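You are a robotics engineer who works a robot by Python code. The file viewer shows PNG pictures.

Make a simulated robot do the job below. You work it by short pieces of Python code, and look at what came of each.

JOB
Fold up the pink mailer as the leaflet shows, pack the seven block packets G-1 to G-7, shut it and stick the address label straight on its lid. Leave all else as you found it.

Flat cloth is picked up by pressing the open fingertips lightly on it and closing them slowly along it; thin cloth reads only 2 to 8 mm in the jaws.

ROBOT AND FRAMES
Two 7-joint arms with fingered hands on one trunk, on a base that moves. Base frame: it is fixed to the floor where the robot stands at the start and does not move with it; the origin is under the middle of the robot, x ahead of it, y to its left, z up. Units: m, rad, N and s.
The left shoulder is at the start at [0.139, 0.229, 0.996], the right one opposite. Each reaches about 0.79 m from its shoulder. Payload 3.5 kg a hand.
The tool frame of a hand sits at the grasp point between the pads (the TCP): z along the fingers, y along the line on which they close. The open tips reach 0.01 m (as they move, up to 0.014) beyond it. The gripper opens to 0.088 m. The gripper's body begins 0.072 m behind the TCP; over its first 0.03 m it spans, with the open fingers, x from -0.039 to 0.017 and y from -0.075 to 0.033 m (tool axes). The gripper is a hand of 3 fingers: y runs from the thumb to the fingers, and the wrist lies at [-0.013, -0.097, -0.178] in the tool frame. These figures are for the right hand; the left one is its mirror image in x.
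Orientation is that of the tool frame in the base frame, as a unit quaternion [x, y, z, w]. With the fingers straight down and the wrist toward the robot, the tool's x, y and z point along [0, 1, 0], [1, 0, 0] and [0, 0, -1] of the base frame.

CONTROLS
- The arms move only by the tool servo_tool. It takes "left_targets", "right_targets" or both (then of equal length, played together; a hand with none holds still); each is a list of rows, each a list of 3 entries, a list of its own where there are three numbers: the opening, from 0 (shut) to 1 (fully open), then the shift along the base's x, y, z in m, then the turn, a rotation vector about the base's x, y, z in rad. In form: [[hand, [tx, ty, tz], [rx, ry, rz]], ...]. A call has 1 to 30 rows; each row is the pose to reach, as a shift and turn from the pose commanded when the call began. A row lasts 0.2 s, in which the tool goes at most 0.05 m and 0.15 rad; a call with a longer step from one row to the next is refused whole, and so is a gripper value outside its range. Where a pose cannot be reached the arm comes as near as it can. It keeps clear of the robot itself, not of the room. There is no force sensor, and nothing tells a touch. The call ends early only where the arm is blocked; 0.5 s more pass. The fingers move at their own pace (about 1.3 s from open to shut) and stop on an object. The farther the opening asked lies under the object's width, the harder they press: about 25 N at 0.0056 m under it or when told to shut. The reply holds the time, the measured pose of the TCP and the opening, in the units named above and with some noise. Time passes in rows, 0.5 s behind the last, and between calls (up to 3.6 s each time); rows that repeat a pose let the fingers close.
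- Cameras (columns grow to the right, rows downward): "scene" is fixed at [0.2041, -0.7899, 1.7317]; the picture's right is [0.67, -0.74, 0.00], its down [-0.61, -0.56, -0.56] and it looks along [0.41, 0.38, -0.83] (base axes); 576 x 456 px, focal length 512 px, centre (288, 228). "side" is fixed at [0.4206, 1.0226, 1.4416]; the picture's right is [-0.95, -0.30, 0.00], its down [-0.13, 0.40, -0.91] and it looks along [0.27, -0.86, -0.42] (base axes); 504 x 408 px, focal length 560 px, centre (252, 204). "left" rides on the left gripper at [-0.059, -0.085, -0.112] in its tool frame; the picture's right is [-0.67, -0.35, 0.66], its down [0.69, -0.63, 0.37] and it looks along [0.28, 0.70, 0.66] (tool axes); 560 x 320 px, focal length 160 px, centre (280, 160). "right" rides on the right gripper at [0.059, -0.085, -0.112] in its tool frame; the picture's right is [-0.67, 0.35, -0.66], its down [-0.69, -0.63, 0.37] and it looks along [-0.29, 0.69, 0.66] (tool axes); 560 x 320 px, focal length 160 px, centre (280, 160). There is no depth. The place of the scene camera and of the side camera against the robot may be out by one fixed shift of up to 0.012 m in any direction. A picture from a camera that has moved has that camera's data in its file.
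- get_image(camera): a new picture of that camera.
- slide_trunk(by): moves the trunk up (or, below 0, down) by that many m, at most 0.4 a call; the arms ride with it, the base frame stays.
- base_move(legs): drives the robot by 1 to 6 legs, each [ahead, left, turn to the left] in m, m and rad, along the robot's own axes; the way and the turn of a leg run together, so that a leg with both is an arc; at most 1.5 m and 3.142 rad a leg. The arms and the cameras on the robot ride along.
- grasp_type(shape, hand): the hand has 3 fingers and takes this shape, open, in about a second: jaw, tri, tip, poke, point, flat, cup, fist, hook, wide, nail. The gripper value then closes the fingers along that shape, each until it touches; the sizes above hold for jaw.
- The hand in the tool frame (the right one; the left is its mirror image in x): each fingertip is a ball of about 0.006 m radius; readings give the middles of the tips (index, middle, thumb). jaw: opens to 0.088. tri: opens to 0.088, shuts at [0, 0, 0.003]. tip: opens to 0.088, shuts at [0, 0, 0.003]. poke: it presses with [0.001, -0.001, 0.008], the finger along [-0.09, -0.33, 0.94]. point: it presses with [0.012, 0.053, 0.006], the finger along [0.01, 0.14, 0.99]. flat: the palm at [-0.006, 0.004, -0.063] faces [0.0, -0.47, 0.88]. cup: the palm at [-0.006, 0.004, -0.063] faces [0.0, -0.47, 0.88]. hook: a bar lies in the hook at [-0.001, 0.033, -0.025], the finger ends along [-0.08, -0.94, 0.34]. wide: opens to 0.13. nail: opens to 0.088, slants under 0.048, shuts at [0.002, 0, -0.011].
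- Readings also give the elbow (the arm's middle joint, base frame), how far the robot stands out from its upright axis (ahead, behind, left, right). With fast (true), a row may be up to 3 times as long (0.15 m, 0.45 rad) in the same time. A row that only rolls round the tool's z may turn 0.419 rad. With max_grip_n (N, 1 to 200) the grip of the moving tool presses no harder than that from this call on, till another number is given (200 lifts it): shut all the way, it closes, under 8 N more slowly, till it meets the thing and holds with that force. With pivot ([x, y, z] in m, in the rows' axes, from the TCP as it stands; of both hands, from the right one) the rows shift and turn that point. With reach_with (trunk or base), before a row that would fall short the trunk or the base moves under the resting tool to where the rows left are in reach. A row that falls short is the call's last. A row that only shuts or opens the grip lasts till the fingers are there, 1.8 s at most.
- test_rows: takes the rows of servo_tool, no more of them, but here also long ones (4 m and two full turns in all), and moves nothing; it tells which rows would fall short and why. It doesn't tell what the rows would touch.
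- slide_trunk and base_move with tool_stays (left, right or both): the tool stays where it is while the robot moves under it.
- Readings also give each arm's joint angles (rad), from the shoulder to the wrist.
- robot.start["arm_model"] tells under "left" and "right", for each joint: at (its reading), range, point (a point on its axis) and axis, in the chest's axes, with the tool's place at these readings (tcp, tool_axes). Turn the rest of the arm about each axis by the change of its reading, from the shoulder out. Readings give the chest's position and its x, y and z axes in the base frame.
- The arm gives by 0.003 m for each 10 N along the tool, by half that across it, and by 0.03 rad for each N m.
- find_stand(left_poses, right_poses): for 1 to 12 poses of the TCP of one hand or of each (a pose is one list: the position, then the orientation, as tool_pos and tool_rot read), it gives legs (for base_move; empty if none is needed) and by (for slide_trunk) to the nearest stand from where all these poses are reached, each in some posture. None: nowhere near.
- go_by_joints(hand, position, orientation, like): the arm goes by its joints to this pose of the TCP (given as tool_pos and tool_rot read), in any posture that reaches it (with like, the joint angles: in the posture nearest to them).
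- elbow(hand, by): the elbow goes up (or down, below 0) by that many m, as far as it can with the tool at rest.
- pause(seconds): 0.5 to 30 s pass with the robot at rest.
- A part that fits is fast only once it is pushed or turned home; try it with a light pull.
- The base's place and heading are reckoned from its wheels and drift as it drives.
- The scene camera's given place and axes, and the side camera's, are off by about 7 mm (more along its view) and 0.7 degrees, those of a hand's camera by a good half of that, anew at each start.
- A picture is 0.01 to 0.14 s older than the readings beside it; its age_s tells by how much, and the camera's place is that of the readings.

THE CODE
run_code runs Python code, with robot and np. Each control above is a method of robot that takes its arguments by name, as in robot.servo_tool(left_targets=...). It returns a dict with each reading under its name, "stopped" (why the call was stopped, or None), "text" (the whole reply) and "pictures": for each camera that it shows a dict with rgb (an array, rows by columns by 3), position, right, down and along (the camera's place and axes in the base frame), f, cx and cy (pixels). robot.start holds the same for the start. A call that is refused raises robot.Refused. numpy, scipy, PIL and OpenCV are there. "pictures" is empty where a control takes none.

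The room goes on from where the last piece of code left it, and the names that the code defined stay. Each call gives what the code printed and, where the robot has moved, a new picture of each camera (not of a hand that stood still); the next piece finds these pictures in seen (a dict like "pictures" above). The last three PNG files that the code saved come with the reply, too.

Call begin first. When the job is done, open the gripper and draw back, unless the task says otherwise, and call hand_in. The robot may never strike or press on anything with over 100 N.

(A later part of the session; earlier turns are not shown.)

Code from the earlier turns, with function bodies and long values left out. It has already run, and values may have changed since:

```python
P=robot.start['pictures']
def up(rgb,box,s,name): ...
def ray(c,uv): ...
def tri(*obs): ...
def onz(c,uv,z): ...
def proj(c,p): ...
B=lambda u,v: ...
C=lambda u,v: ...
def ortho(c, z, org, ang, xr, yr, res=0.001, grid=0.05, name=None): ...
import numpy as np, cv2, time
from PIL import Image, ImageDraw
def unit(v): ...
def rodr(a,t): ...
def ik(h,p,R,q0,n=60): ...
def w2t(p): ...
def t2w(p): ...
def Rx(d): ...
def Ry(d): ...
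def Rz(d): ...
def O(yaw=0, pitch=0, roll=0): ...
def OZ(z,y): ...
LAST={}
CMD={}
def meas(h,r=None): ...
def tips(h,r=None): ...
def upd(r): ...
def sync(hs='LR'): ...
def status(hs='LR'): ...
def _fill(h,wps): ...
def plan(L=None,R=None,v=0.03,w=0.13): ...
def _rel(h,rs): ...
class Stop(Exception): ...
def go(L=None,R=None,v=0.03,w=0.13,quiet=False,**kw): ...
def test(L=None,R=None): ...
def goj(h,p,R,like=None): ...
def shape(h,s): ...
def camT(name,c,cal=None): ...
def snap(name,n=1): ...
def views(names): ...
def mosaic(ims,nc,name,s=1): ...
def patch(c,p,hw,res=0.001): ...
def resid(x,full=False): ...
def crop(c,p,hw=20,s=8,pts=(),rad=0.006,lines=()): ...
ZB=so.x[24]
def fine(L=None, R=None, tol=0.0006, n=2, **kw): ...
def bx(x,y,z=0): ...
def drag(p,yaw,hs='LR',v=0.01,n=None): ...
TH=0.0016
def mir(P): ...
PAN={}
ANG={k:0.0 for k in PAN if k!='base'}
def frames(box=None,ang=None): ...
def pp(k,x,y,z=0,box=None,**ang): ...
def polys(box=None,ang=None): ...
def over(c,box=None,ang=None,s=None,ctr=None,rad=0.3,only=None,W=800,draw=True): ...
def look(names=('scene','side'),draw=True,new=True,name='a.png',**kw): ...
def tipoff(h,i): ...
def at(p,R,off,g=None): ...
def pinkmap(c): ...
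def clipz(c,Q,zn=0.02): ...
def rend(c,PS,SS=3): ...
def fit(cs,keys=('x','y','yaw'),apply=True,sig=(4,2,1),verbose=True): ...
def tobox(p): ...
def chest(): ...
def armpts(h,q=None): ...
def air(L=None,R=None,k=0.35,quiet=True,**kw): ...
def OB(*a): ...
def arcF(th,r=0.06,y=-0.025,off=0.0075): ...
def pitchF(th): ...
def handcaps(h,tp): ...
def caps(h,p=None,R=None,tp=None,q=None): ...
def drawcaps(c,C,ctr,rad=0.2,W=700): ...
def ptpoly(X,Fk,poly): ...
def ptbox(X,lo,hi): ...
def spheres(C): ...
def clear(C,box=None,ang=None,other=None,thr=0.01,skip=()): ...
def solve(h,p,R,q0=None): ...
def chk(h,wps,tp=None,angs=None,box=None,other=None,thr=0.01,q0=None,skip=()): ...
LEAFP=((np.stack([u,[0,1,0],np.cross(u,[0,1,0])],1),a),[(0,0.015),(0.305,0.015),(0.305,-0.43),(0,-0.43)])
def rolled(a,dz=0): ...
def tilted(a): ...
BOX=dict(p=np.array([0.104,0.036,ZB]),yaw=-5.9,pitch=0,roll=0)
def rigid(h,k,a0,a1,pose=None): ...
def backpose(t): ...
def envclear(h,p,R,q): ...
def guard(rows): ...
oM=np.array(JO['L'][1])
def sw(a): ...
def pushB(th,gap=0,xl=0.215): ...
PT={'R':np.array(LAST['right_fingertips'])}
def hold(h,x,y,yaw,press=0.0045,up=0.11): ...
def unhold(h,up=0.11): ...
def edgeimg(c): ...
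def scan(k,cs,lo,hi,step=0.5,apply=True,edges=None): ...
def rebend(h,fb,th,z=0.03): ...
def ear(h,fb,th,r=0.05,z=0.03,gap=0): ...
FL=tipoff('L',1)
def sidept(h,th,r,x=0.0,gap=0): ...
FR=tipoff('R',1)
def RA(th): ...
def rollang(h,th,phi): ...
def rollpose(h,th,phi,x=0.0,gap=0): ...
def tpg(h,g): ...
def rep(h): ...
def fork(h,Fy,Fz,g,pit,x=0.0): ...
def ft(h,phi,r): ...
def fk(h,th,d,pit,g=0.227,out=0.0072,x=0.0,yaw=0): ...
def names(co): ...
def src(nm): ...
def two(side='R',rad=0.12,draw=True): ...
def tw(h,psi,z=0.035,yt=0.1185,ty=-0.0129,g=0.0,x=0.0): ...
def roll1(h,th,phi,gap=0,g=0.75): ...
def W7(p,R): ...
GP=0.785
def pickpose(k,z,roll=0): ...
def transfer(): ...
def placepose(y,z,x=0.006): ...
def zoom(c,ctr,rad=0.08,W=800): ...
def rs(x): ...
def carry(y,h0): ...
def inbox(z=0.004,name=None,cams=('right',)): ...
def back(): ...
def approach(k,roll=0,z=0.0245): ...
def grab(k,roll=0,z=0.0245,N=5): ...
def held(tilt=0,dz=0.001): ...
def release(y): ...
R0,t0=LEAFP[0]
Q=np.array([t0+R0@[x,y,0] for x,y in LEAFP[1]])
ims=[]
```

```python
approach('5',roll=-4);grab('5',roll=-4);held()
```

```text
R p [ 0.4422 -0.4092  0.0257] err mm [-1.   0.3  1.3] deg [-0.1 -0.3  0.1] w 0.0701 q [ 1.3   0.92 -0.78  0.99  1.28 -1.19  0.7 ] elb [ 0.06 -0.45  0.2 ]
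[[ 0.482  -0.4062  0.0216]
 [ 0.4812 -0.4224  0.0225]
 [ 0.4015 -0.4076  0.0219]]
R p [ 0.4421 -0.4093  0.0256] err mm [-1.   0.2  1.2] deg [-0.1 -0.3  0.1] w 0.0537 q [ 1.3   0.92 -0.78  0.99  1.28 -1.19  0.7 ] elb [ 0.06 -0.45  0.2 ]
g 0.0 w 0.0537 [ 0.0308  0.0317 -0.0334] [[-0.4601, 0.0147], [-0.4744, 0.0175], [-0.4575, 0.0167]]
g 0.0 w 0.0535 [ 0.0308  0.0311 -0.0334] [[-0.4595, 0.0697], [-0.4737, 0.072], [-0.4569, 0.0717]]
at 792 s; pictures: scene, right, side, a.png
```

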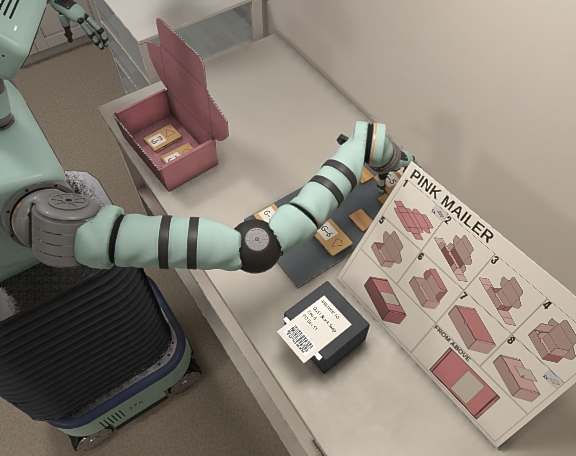

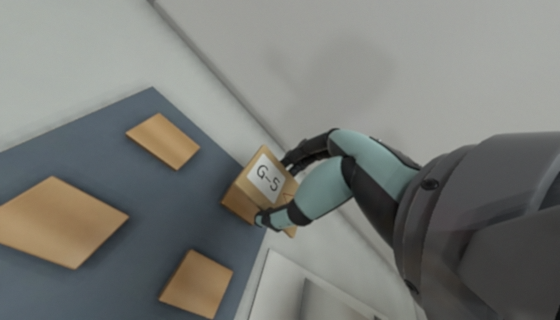

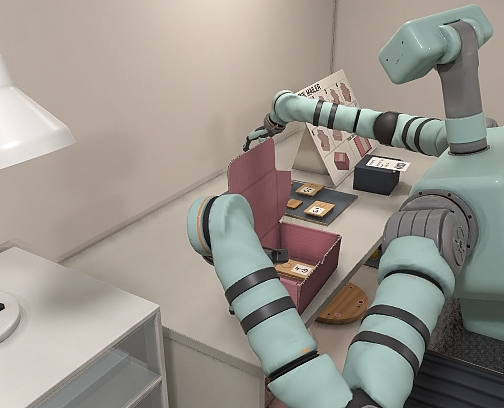

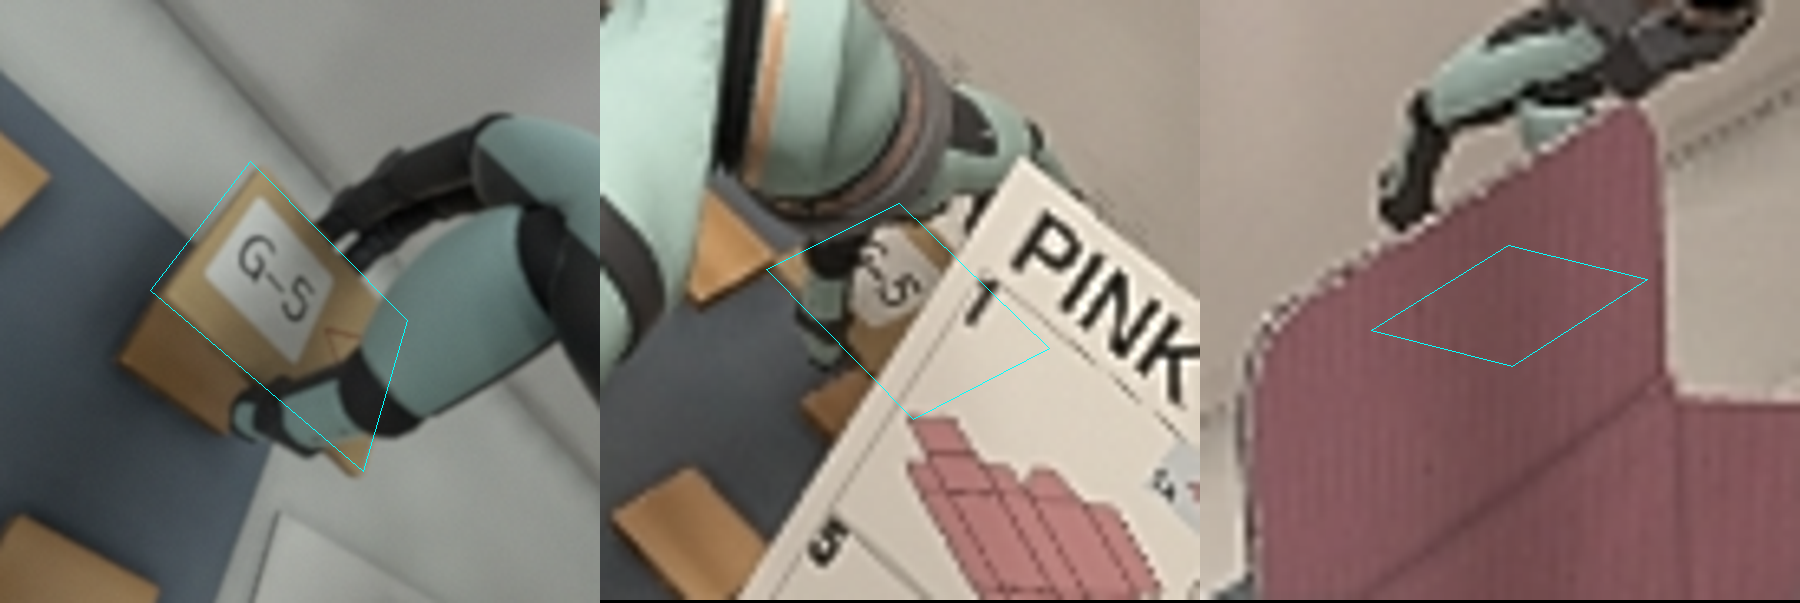

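```python
go(R=(np.array([0.41,-0.32,0.09]),O(0,0,-2)),v=0.02,quiet=True)
carry(0.042,0.007);release(0.042)
mosaic(inbox(0.012,cams=('right','scene')),2,'b.png')
back()
chk('R',[pickpose('6',0.1),pickpose('6',0.045),pickpose('6',0.0245)],tp=tpg('R',GP),thr=0.05,skip=('mat','table'))
air(R=(np.array([0.28,-0.36,0.11]),O(5,0),GP))
approach('6');grab('6');held()
```

```text
g 0.0 w 0.0527 [ 0.0308  0.0311 -0.0344] [[0.0726, 0.1124], [0.0728, 0.1137], [0.0074, 0.1133]]
R p [0.1005 0.0671 0.0442] err mm [ 0.5 -1.   0.9] deg [-0.1 -0.4 -0.1] w 0.0527 q [ 1.39  0.41 -1.02  1.84  1.65 -1.41  0.34] elb [ 0.09 -0.31  0.16]
R p [0.1004 0.07   0.0248] err mm [0.4 1.9 1. ] deg [-0.1 -0.2  0.3] w 0.0526 q [ 1.35  0.4  -1.04  1.82  1.61 -1.39  0.3 ] elb [ 0.09 -0.31  0.15]
g 0.0 w 0.0526 [ 0.0308  0.0311 -0.0342] [[0.0746, 0.014], [0.075, 0.0154], [0.0096, 0.0155]]
g 0.76 w 0.0688 [ 0.0382  0.0399 -0.0406] [[0.0812, 0.0146], [0.083, 0.0154], [0.0024, 0.0146]]
0  [ 1.   1.5 -0.6  1.9  1.6 -1.2  1. ] leaflet/palm 46
1  [ 0.9  1.5 -0.7  1.9  1.4 -1.1  1. ] leaflet/palm 40
2  [ 0.8  1.4 -0.7  1.8  1.3 -1.1  1. ] leaflet/palm 40
R p [ 0.2712 -0.4149  0.0234] err mm [-2.8  0.1 -1.1] deg [-0.1 -0.3 -0.1] w 0.0701 q [ 0.81  1.44 -0.64  1.87  1.32 -1.12  1.05] elb [-0.08 -0.57  0.24]
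[[ 0.3113 -0.4085  0.0191]
 [ 0.3112 -0.4234  0.0207]
 [ 0.2304 -0.4162  0.0206]]
R p [ 0.2712 -0.415   0.0238] err mm [-2.7  0.  -0.7] deg [-0.1 -0.3 -0.1] w 0.0539 q [ 0.81  1.44 -0.64  1.87  1.32 -1.12  1.05] elb [-0.08 -0.57  0.24]
g 0.0 w 0.0539 [ 0.0321  0.0322 -0.0324] [[-0.4497, 0.0144], [-0.4636, 0.014], [-0.4507, 0.015]]
g 0.0 w 0.0532 [ 0.0321  0.0311 -0.0324] [[-0.4499, 0.0699], [-0.4643, 0.07], [-0.4508, 0.0705]]
at 823 s; pictures: scene, right, side, b.png, a.png
```

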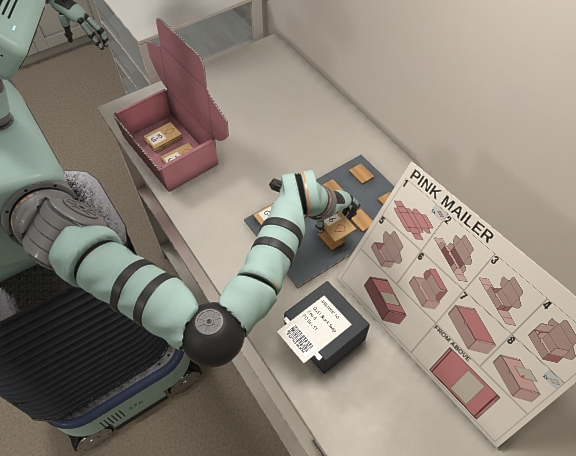

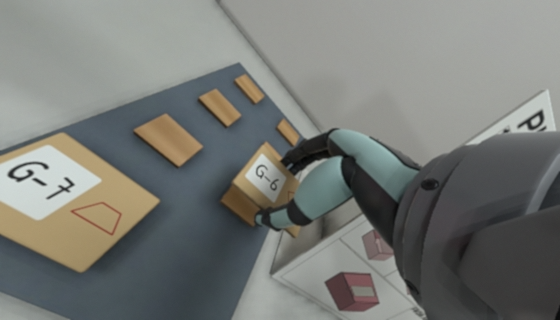

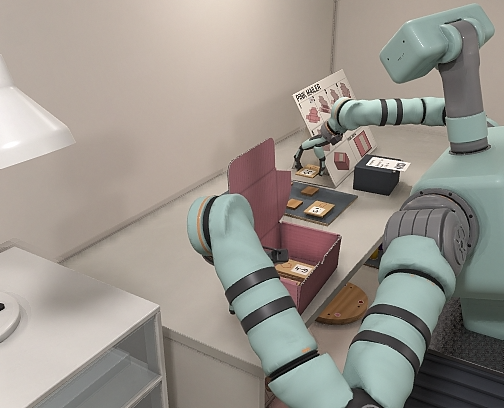

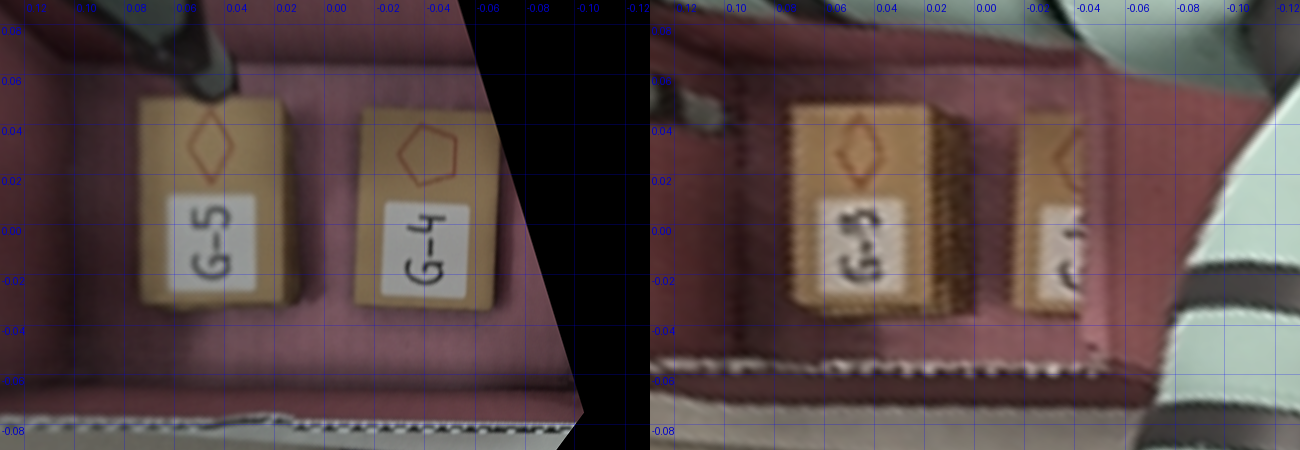

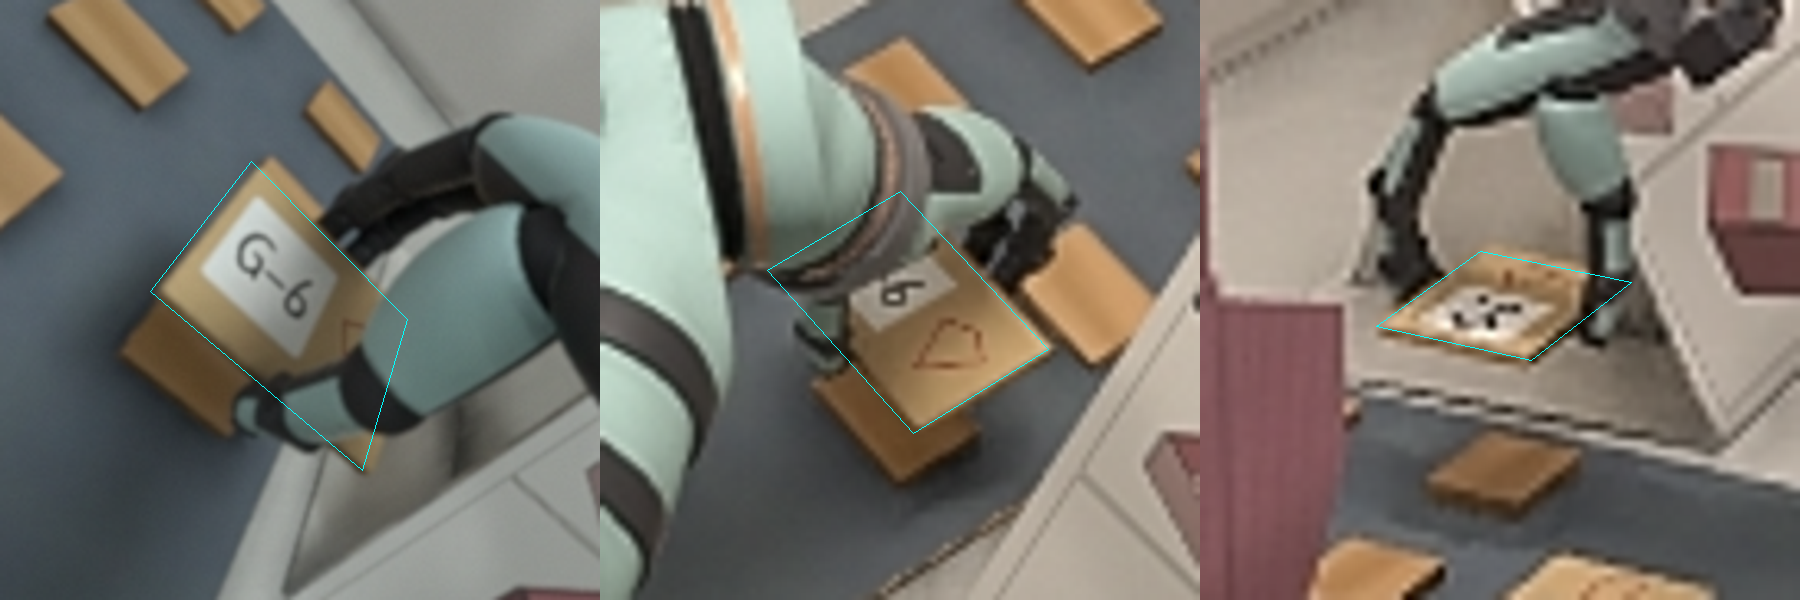

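```python
go(R=(np.array([0.28,-0.35,0.10]),O(5,0)),v=0.02,quiet=True)
carry(-0.04,0.007);release(-0.04)
mosaic(inbox(0.012,cams=('right','scene')),2,'b.png')
back()
test(R=[pickpose('7',0.1),pickpose('7',0.045),pickpose('7',0.0245)])
chk('R',[pickpose('7',0.1),pickpose('7',0.045),pickpose('7',0.0245)],tp=tpg('R',GP),thr=0.05,skip=('mat','table'))
```

```text
g 0.0 w 0.053 [ 0.0321  0.0311 -0.0328] [[-0.0074, 0.1145], [-0.0084, 0.1145], [-0.0723, 0.1145]]
R p [ 0.1063 -0.0136  0.042 ] err mm [-0.1  0.1 -1.3] deg [ 0.  -0.1 -0. ] w 0.0531 q [ 1.26  0.64 -0.93  2.03  1.74 -1.44  0.26] elb [ 0.08 -0.38  0.15]
R p [ 0.1065 -0.0139  0.0238] err mm [ 0.1 -0.3  0. ] deg [-0.1 -0.2 -0. ] w 0.053 q [ 1.22  0.62 -0.95  2.01  1.7  -1.43  0.22] elb [ 0.07 -0.39  0.14]
g 0.0 w 0.053 [ 0.0306  0.032  -0.033 ] [[-0.0097, 0.0132], [-0.0083, 0.0145], [-0.0733, 0.0149]]
g 0.76 w 0.0685 [ 0.0393  0.039  -0.0396] [[-0.0009, 0.0132], [-0.0012, 0.0132], [-0.0798, 0.0142]]
every row is in reach
right fingertips at the last pose, as now bent (base frame): [[0.705, -0.324, 0.796], [0.702, -0.337, 0.796], [0.625, -0.308, 0.797]]
0  [ 1.1  1.5 -0.7  2.3  1.5 -1.5  1.6] 
1  [ 1.   1.4 -0.8  2.3  1.2 -1.4  1.6] 
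2  [ 0.9  1.4 -0.8  2.3  1.2 -1.4  1.6]
at 840 s; pictures: scene, right, side, b.png
```

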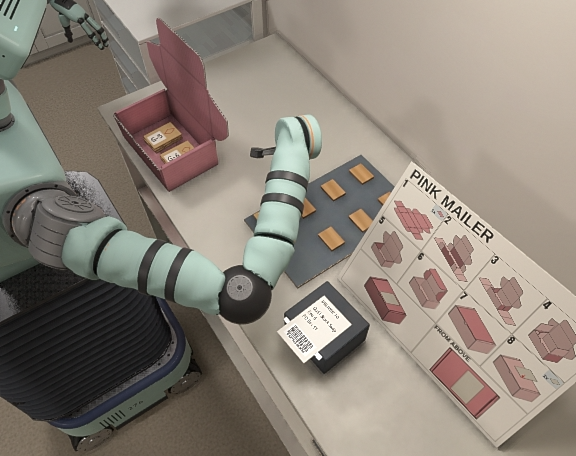

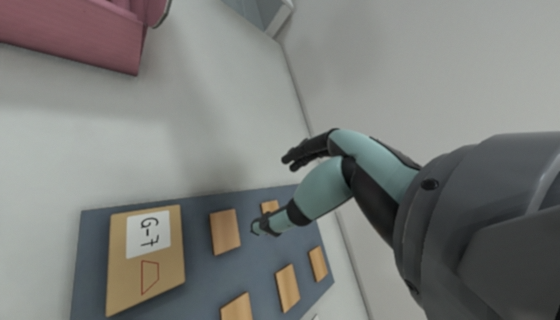

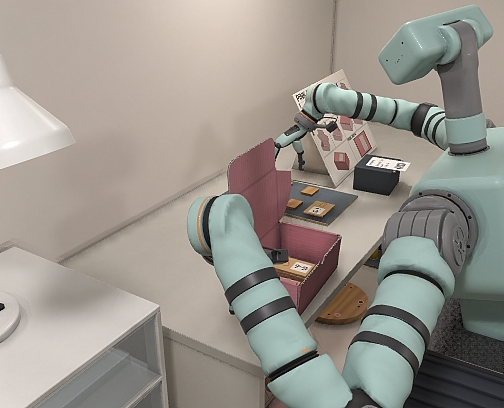

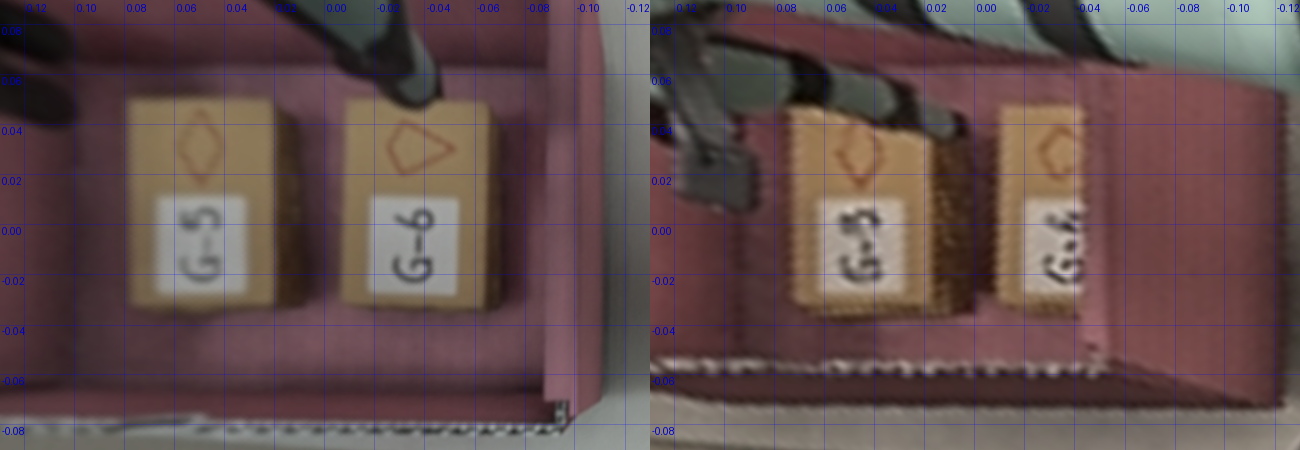

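```python
approach('7');grab('7');held()
assert LAST['right_grip_width']>0.045
go(R=(np.array([0.22,-0.29,0.115]),O(20,0)),v=0.02,quiet=True)
carry(-0.04,0.014);release(-0.04)
mosaic(inbox(0.02,cams=('right','scene')),2,'b.png')
```

```text
R p [ 0.1902 -0.309   0.0246] err mm [-0.8 -0.   0.1] deg [ 0.1  0.2 -0.4] w 0.0702 q [ 0.89  1.41 -0.78  2.31  1.18 -1.46  1.66] elb [-0.07 -0.56  0.23]
[[ 0.2298 -0.3039  0.0201]
 [ 0.2301 -0.3182  0.0212]
 [ 0.1487 -0.3082  0.0221]]
R p [ 0.1902 -0.3091  0.0246] err mm [-0.8 -0.1  0.1] deg [ 0.1  0.2 -0.4] w 0.0539 q [ 0.89  1.41 -0.78  2.31  1.18 -1.46  1.66] elb [-0.07 -0.56  0.23]
g 0.0 w 0.0539 [ 0.032   0.0312 -0.034 ] [[-0.339, 0.0151], [-0.3526, 0.0141], [-0.3385, 0.0152]]
g 0.0 w 0.0524 [ 0.0312  0.0302 -0.034 ] [[-0.3389, 0.0693], [-0.3524, 0.0692], [-0.3387, 0.0693]]
g 0.0 w 0.0523 [ 0.0309  0.0302 -0.0342] [[-0.0076, 0.1117], [-0.0083, 0.1126], [-0.0727, 0.1128]]
R p [ 0.1073 -0.0121  0.0485] err mm [ 0.9  1.6 -1.8] deg [-0.   0.2 -0. ] w 0.0523 q [ 1.3   0.65 -0.96  2.02  1.76 -1.42  0.26] elb [ 0.08 -0.39  0.16]
R p [ 0.1054 -0.0154  0.0317] err mm [-1.  -1.7  0.9] deg [ 0.1  0.2 -0. ] w 0.0526 q [ 1.26  0.65 -0.97  2.02  1.72 -1.4   0.23] elb [ 0.07 -0.39  0.15]
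g 0.0 w 0.0526 [ 0.0316  0.0313 -0.0336] [[-0.01, 0.021], [-0.0103, 0.0208], [-0.0752, 0.0226]]
g 0.76 w 0.0683 [ 0.0383  0.0392 -0.0399] [[-0.0034, 0.0214], [-0.0025, 0.0209], [-0.0816, 0.0227]]
at 862 s; pictures: scene, right, side, a.png, b.png
```

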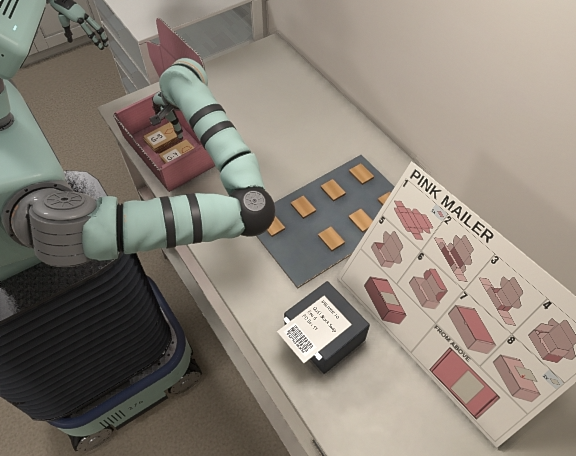

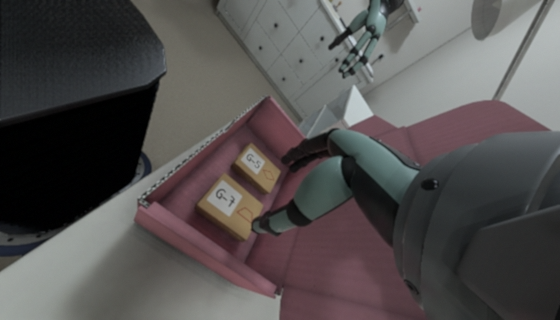

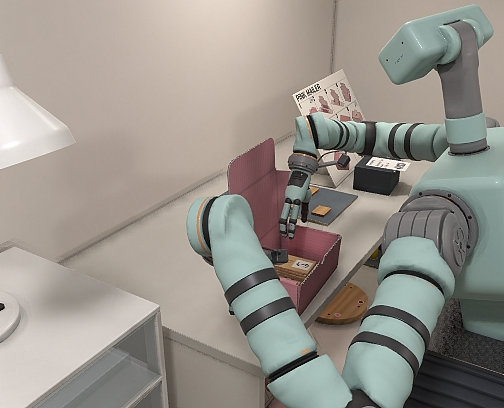

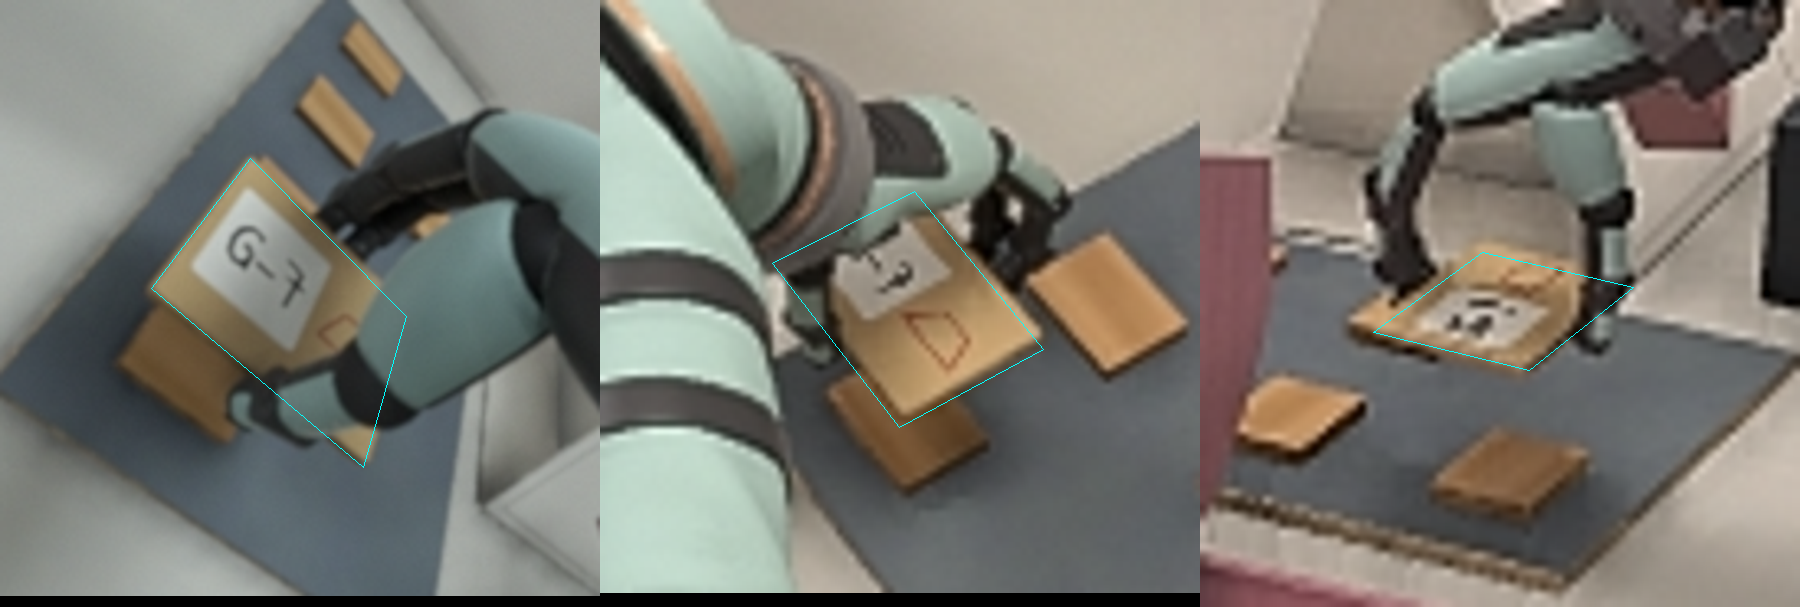

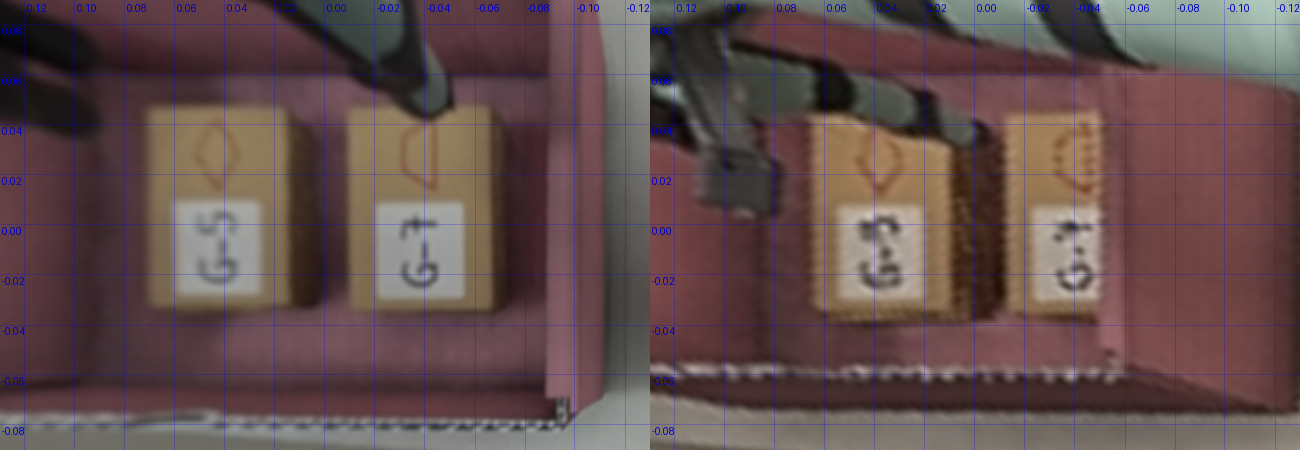

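```python
go(R=[w+(1.0,) for w in transfer()[::-1][:3]],v=0.035,quiet=True)
for k in ('B','lid','tuck','WR','WL'): print(k,PAN[k])
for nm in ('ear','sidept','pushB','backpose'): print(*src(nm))
print(PT,FR,FL,oM)
c0=camT('scene',P['scene'])
c=snap('scene',3);sd=snap('side',3)
mosaic([crop(c0,*[0,0,1,1]) if False else over(c,ctr=bx(0.07,0,0.17),rad=0.2),over(snap('left',2),ctr=bx(0.07,0,0.15),rad=0.25),over(snap('right',2),ctr=bx(0.07,0,0.12),rad=0.25)],3,'a.png',0.8)
```

```text
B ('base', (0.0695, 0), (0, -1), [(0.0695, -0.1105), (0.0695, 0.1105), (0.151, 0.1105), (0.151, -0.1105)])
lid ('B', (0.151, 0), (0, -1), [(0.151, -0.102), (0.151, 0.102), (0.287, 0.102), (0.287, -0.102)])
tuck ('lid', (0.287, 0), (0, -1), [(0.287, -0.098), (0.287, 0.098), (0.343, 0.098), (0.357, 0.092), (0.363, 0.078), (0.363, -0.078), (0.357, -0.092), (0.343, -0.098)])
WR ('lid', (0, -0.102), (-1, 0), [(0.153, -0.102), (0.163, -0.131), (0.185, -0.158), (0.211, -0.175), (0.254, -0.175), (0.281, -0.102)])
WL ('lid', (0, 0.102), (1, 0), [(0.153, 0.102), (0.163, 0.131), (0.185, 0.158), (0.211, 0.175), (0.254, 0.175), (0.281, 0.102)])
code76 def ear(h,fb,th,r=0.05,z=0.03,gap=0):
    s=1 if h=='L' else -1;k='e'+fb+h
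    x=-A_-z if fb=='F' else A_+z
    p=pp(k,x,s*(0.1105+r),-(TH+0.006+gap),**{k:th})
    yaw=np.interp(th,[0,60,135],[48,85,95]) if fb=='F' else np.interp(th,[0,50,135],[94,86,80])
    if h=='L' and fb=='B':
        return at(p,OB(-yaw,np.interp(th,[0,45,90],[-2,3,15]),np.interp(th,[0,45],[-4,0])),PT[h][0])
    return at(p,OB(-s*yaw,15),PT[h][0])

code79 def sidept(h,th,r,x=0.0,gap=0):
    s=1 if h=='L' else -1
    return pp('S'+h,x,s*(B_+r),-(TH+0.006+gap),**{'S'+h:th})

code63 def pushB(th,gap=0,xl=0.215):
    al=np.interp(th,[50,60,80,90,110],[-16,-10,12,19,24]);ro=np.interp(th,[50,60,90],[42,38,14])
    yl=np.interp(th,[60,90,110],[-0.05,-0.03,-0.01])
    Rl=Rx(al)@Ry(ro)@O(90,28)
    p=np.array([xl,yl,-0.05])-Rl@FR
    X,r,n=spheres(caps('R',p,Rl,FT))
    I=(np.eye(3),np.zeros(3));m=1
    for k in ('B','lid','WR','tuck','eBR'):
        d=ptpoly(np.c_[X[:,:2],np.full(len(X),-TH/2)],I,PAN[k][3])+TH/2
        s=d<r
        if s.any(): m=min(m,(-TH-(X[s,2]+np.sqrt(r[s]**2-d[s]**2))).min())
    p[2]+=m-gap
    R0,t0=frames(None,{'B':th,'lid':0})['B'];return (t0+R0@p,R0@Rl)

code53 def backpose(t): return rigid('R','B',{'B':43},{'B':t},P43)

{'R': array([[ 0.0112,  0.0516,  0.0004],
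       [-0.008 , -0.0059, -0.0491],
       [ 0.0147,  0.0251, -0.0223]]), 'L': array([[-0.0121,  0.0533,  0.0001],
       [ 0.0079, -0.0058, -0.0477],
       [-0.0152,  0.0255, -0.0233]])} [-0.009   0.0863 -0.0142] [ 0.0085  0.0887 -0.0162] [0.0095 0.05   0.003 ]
at 864 s; pictures: scene, right, side, a.png
```

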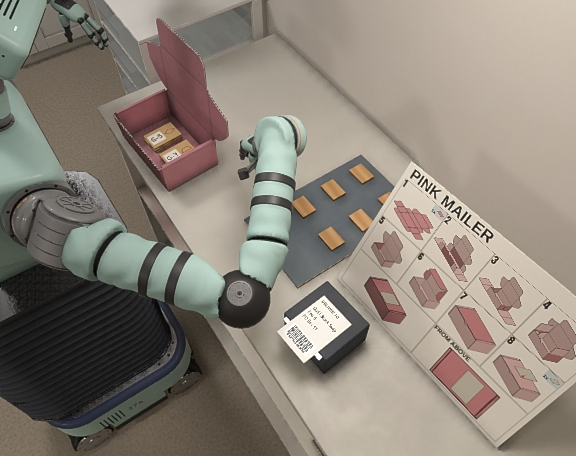

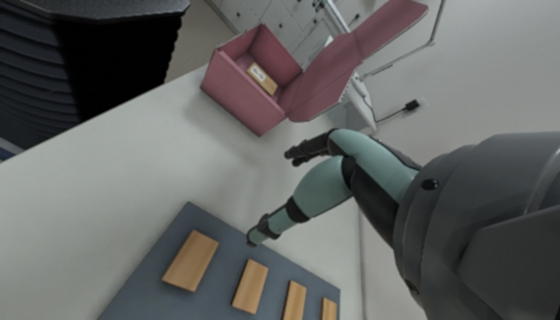

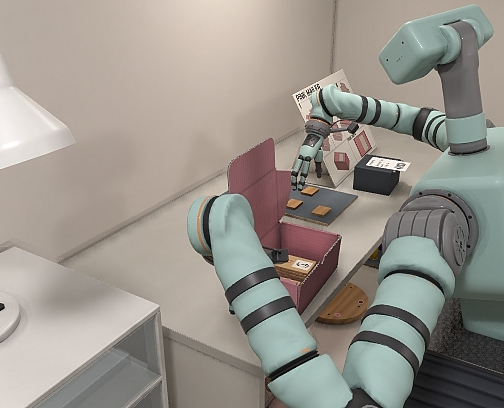

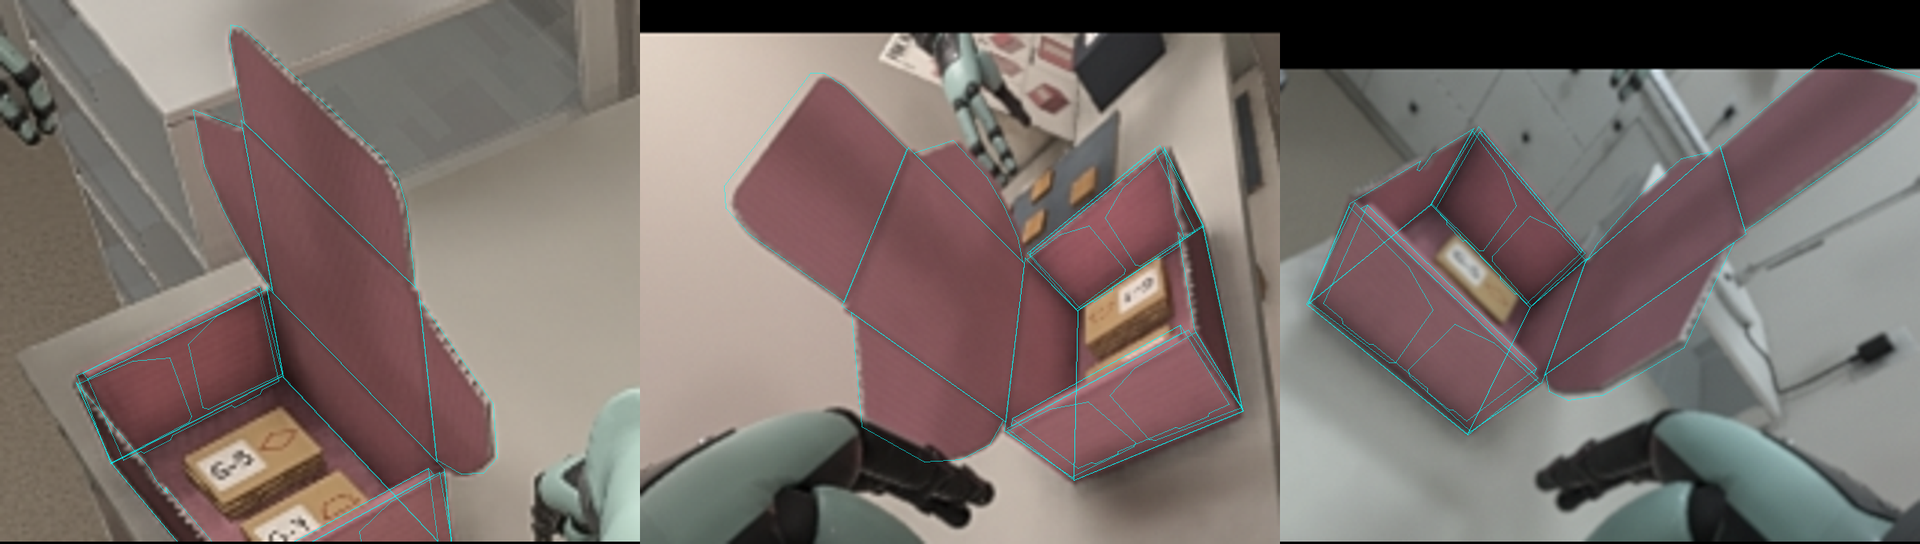

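```python
go(R=(np.array([0.24,-0.30,0.14]),O(75,5),1.0),L=(np.array([0.09,0.30,0.17]),OB(-70,5)),quiet=True)
r=upd(robot.slide_trunk(by=0.04,tool_stays='both'));print(r['stopped']);sync()
r=upd(robot.base_move(legs=[[-0.01,0.06,0.0]],tool_stays='both'));print(r['stopped']);sync();status()
print(w2t(np.r_[LAST['robot x, y, heading'][:2],0]),armpts('R')[1],armpts('L')[1])
cs=[snap(n,2) for n in ('scene','side','left','right')]
fit(cs[:2],('x','y','yaw','B'),apply=False)
fit(cs[2:],('x','y','yaw','B'),apply=False)
fit(cs,('x','y','yaw','B'),apply=False)
mosaic([over(c,ctr=bx(0.04,0,0.1),rad=0.24) for c in cs],2,'a.png')
```

```text
None
None
L p [0.09   0.2991 0.1683] err mm [0. 0. 0.] deg [0. 0. 0.] w 0.0826 q [ 0.32  1.13  0.3   2.17  2.31 -1.8   0.1 ] elb [-0.17  0.52  0.19]
R p [ 0.2407 -0.3038  0.1397] err mm [0. 0. 0.] deg [0. 0. 0.] w 0.0871 q [ 0.95  1.23 -0.48  1.47  2.43 -1.61 -0.51] elb [-0.05 -0.48  0.26]
[-0.3096  0.0062 -0.776 ] [-0.2185 -0.2317  0.3135] [-0.2304  0.2463  0.3084]
fit [0.1009 0.0265 0.0063] {'yaw': 3.9, 'pitch': 0.0, 'roll': 0.0} {'B': 87.6} rms 0.118
fit [0.0995 0.0292 0.0063] {'yaw': 3.8, 'pitch': 0.0, 'roll': 0.0} {'B': 87.2} rms 0.173
fit [0.1001 0.0278 0.0063] {'yaw': 3.8, 'pitch': 0.0, 'roll': 0.0} {'B': 87.4} rms 0.152
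at 869 s; pictures: scene, right, left, side, a.png
```

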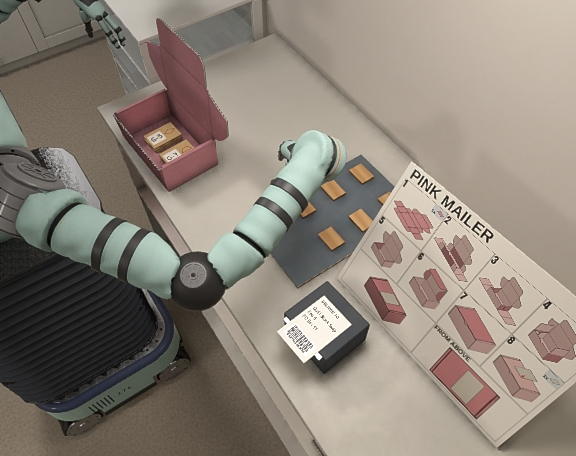

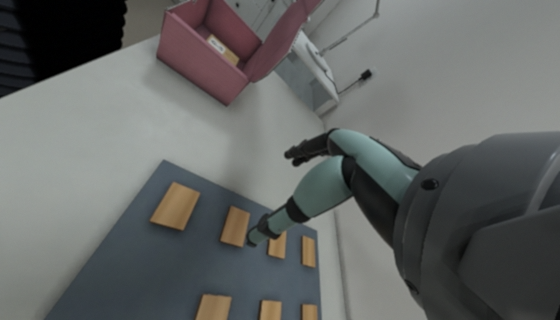

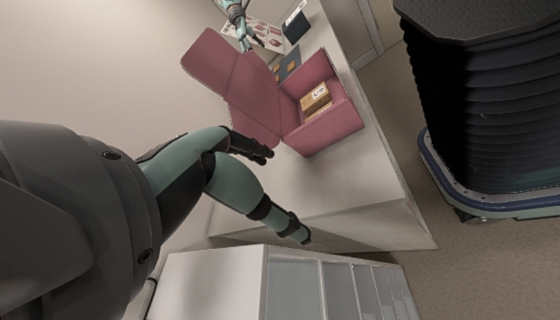

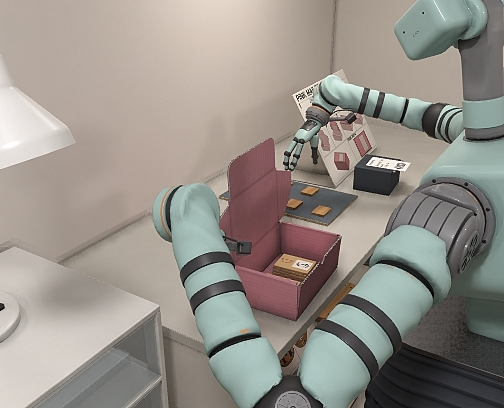

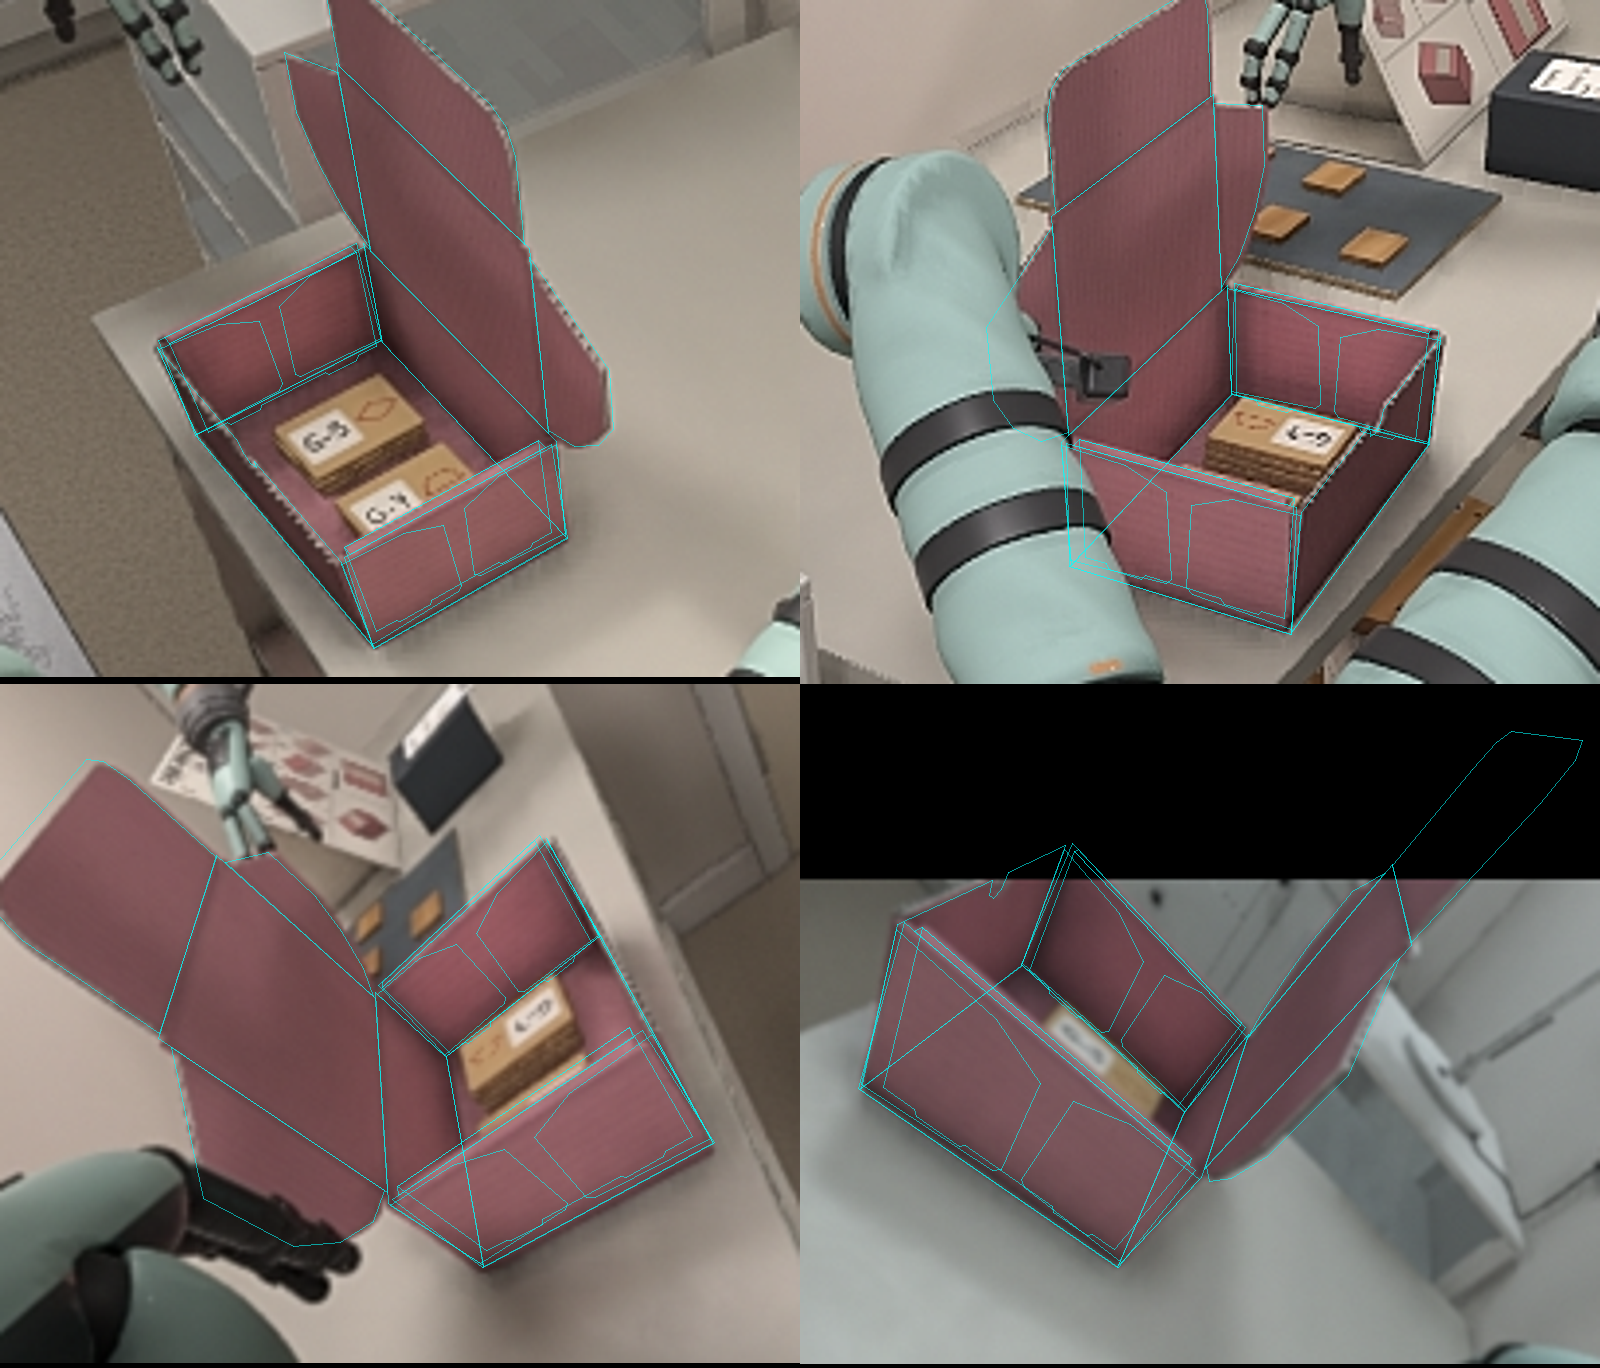

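```python
BOX['p']=np.array([0.0995,0.0290,ZB]);BOX['yaw']=3.8;ANG['B']=87.3
def wing(h,w,r=0.056,hh=0.050,gap=0,lid=0,yaw=None,pit=30):
    s=1 if h=='L' else -1;k='W'+h
    p=pp(k,0.151+hh,s*(0.102+r),-(TH+0.006+gap),**{k:w,'lid':lid})
    yaw=np.interp(w,[0,45,135],[108,98,88]) if yaw is None else yaw
    return at(p,OB(-s*yaw,pit),PT[h][0])
def stackhold(h,z):
    s=1 if h=='L' else -1
    return (bx(-0.008,s*0.010,z),OB(-s*75,4.3 if h=='L' else -2.2),1.0)
ws=[0,20,45,70,90,110,125,135]
hl=stackhold('L',0.029)
ql=chk('L',[(bx(-0.02,0.17,0.13),OB(-75,4)),stackhold('L',0.115),stackhold('L',0.07),hl],thr=0.02)
test(L=[(bx(-0.02,0.17,0.13),OB(-75,4)),stackhold('L',0.115),stackhold('L',0.07),hl])
WW=[wing('R',0,gap=0.02,r=0.09),wing('R',0,gap=0.01)]+[wing('R',w) for w in ws]
chk('R',WW,tp=PT['R'],angs=[{'WR':w} for w in [0,0]+ws],other=caps('L',hl[0],hl[1],None,ql),thr=0.02)
test(R=WW)
```

```text
0  [ 0.5  1.  -0.   2.4  2.1 -1.7  0.3] 
1  [ 0.9  0.7 -0.6  2.3  1.6 -1.7  0.6] 
2  [ 0.8  0.6 -0.6  2.2  1.5 -1.6  0.5] 
3  [ 0.7  0.6 -0.6  2.2  1.4 -1.6  0.4] base/tip2 18, table/tip2 20
every row is in reach
left fingertips at the last pose, as now bent (base frame): [[0.655, -0.005, 0.813], [0.669, -0.005, 0.813], [0.653, 0.093, 0.807]]
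0 IKerr 1 [ 1.1  0.6 -0.1  0.9  2.8 -2.6 -0.4] 
1  [ 1.   0.5 -0.1  1.   2.8 -2.5 -0.4] WR/tip0 10
2  [ 1.   0.5 -0.1  1.1  2.8 -2.5 -0.4] WR/tip0 0
3  [ 0.9  0.5  0.   1.3  2.7 -2.4 -0.3] WR/tip0 0
4  [ 0.7  0.5  0.1  1.6  2.6 -2.3 -0.3] WR/tip0 -0
5  [ 0.7  0.4  0.1  1.7  2.5 -2.2 -0.2] WR/tip0 0
6  [ 0.6  0.4  0.1  1.8  2.4 -2.2 -0.2] WR/tip0 0
7  [ 0.6  0.3  0.1  1.8  2.3 -2.2 -0.2] WR/tip0 0
8  [ 0.6  0.3  0.1  1.8  2.2 -2.1 -0.1] WR/tip0 0
9  [ 0.6  0.3  0.1  1.8  2.2 -2.1 -0.1] lid/f1 16, WR/tip0 0
every row is in reach
right fingertips at the last pose, as now bent (base frame): [[0.684, -0.042, 0.913], [0.699, -0.043, 0.914], [0.67, -0.126, 0.866]]
at 869 s; pictures: scene, side
```

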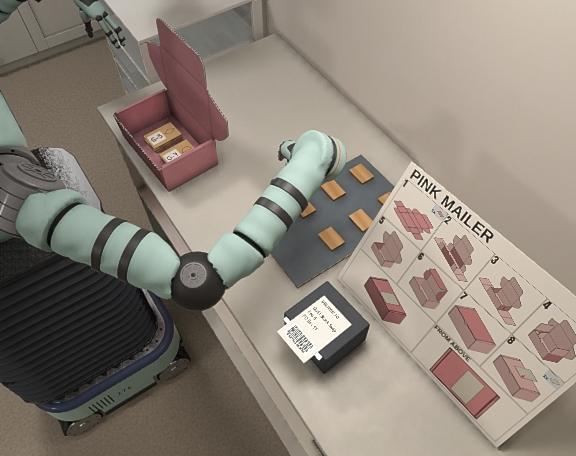

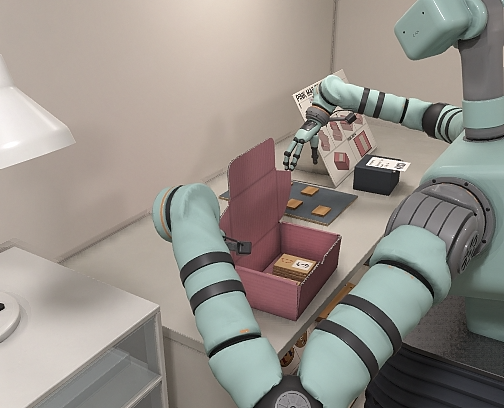

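```python
go(L=[(bx(-0.02,0.17,0.14),OB(-75,4)),stackhold('L',0.125)],quiet=True)
air(L=stackhold('L',0.06),k=0.6,v=0.02)
air(L=stackhold('L',0.040),k=0.5,quiet=False)
for z in (0.030,0.027,0.024):
    go(L=stackhold('L',z),v=0.005);print(z,tobox(tips('L')).round(4).tolist())
```

```text
L p [0.0916 0.039  0.048 ] err mm [0.7 0.6 1.7] deg [0.1 0.1 0.2] w 0.0826 q [ 0.69  0.58 -0.58  2.2   1.44 -1.65  0.42] elb [-0.06  0.37  0.09]
L p [0.0905 0.0382 0.0366] err mm [-0.3 -0.2  0.3] deg [-0.3 -0.4 -0.3] w 0.0826 q [ 0.66  0.57 -0.58  2.19  1.4  -1.62  0.37] elb [-0.07  0.37  0.09]
0.03 [[-0.0014, -0.038, 0.0314], [0.0132, -0.036, 0.0313], [-0.0205, 0.0578, 0.0254]]
L p [0.0896 0.0382 0.0347] err mm [-1.2 -0.3  1.4] deg [-0.4 -0.4 -0.3] w 0.0822 q [ 0.66  0.56 -0.58  2.18  1.4  -1.62  0.36] elb [-0.07  0.37  0.09]
0.027 [[-0.0023, -0.0379, 0.0296], [0.0128, -0.0364, 0.0298], [-0.0219, 0.0585, 0.0234]]
L p [0.0904 0.0385 0.036 ] err mm [-0.5  0.   5.7] deg [-0.5 -0.6 -0.1] w 0.0816 q [ 0.65  0.56 -0.58  2.18  1.39 -1.61  0.36] elb [-0.07  0.37  0.08]
0.024 [[-0.0014, -0.0377, 0.031], [0.0125, -0.0356, 0.031], [-0.0212, 0.0587, 0.0246]]
at 876 s; pictures: scene, left, side
```

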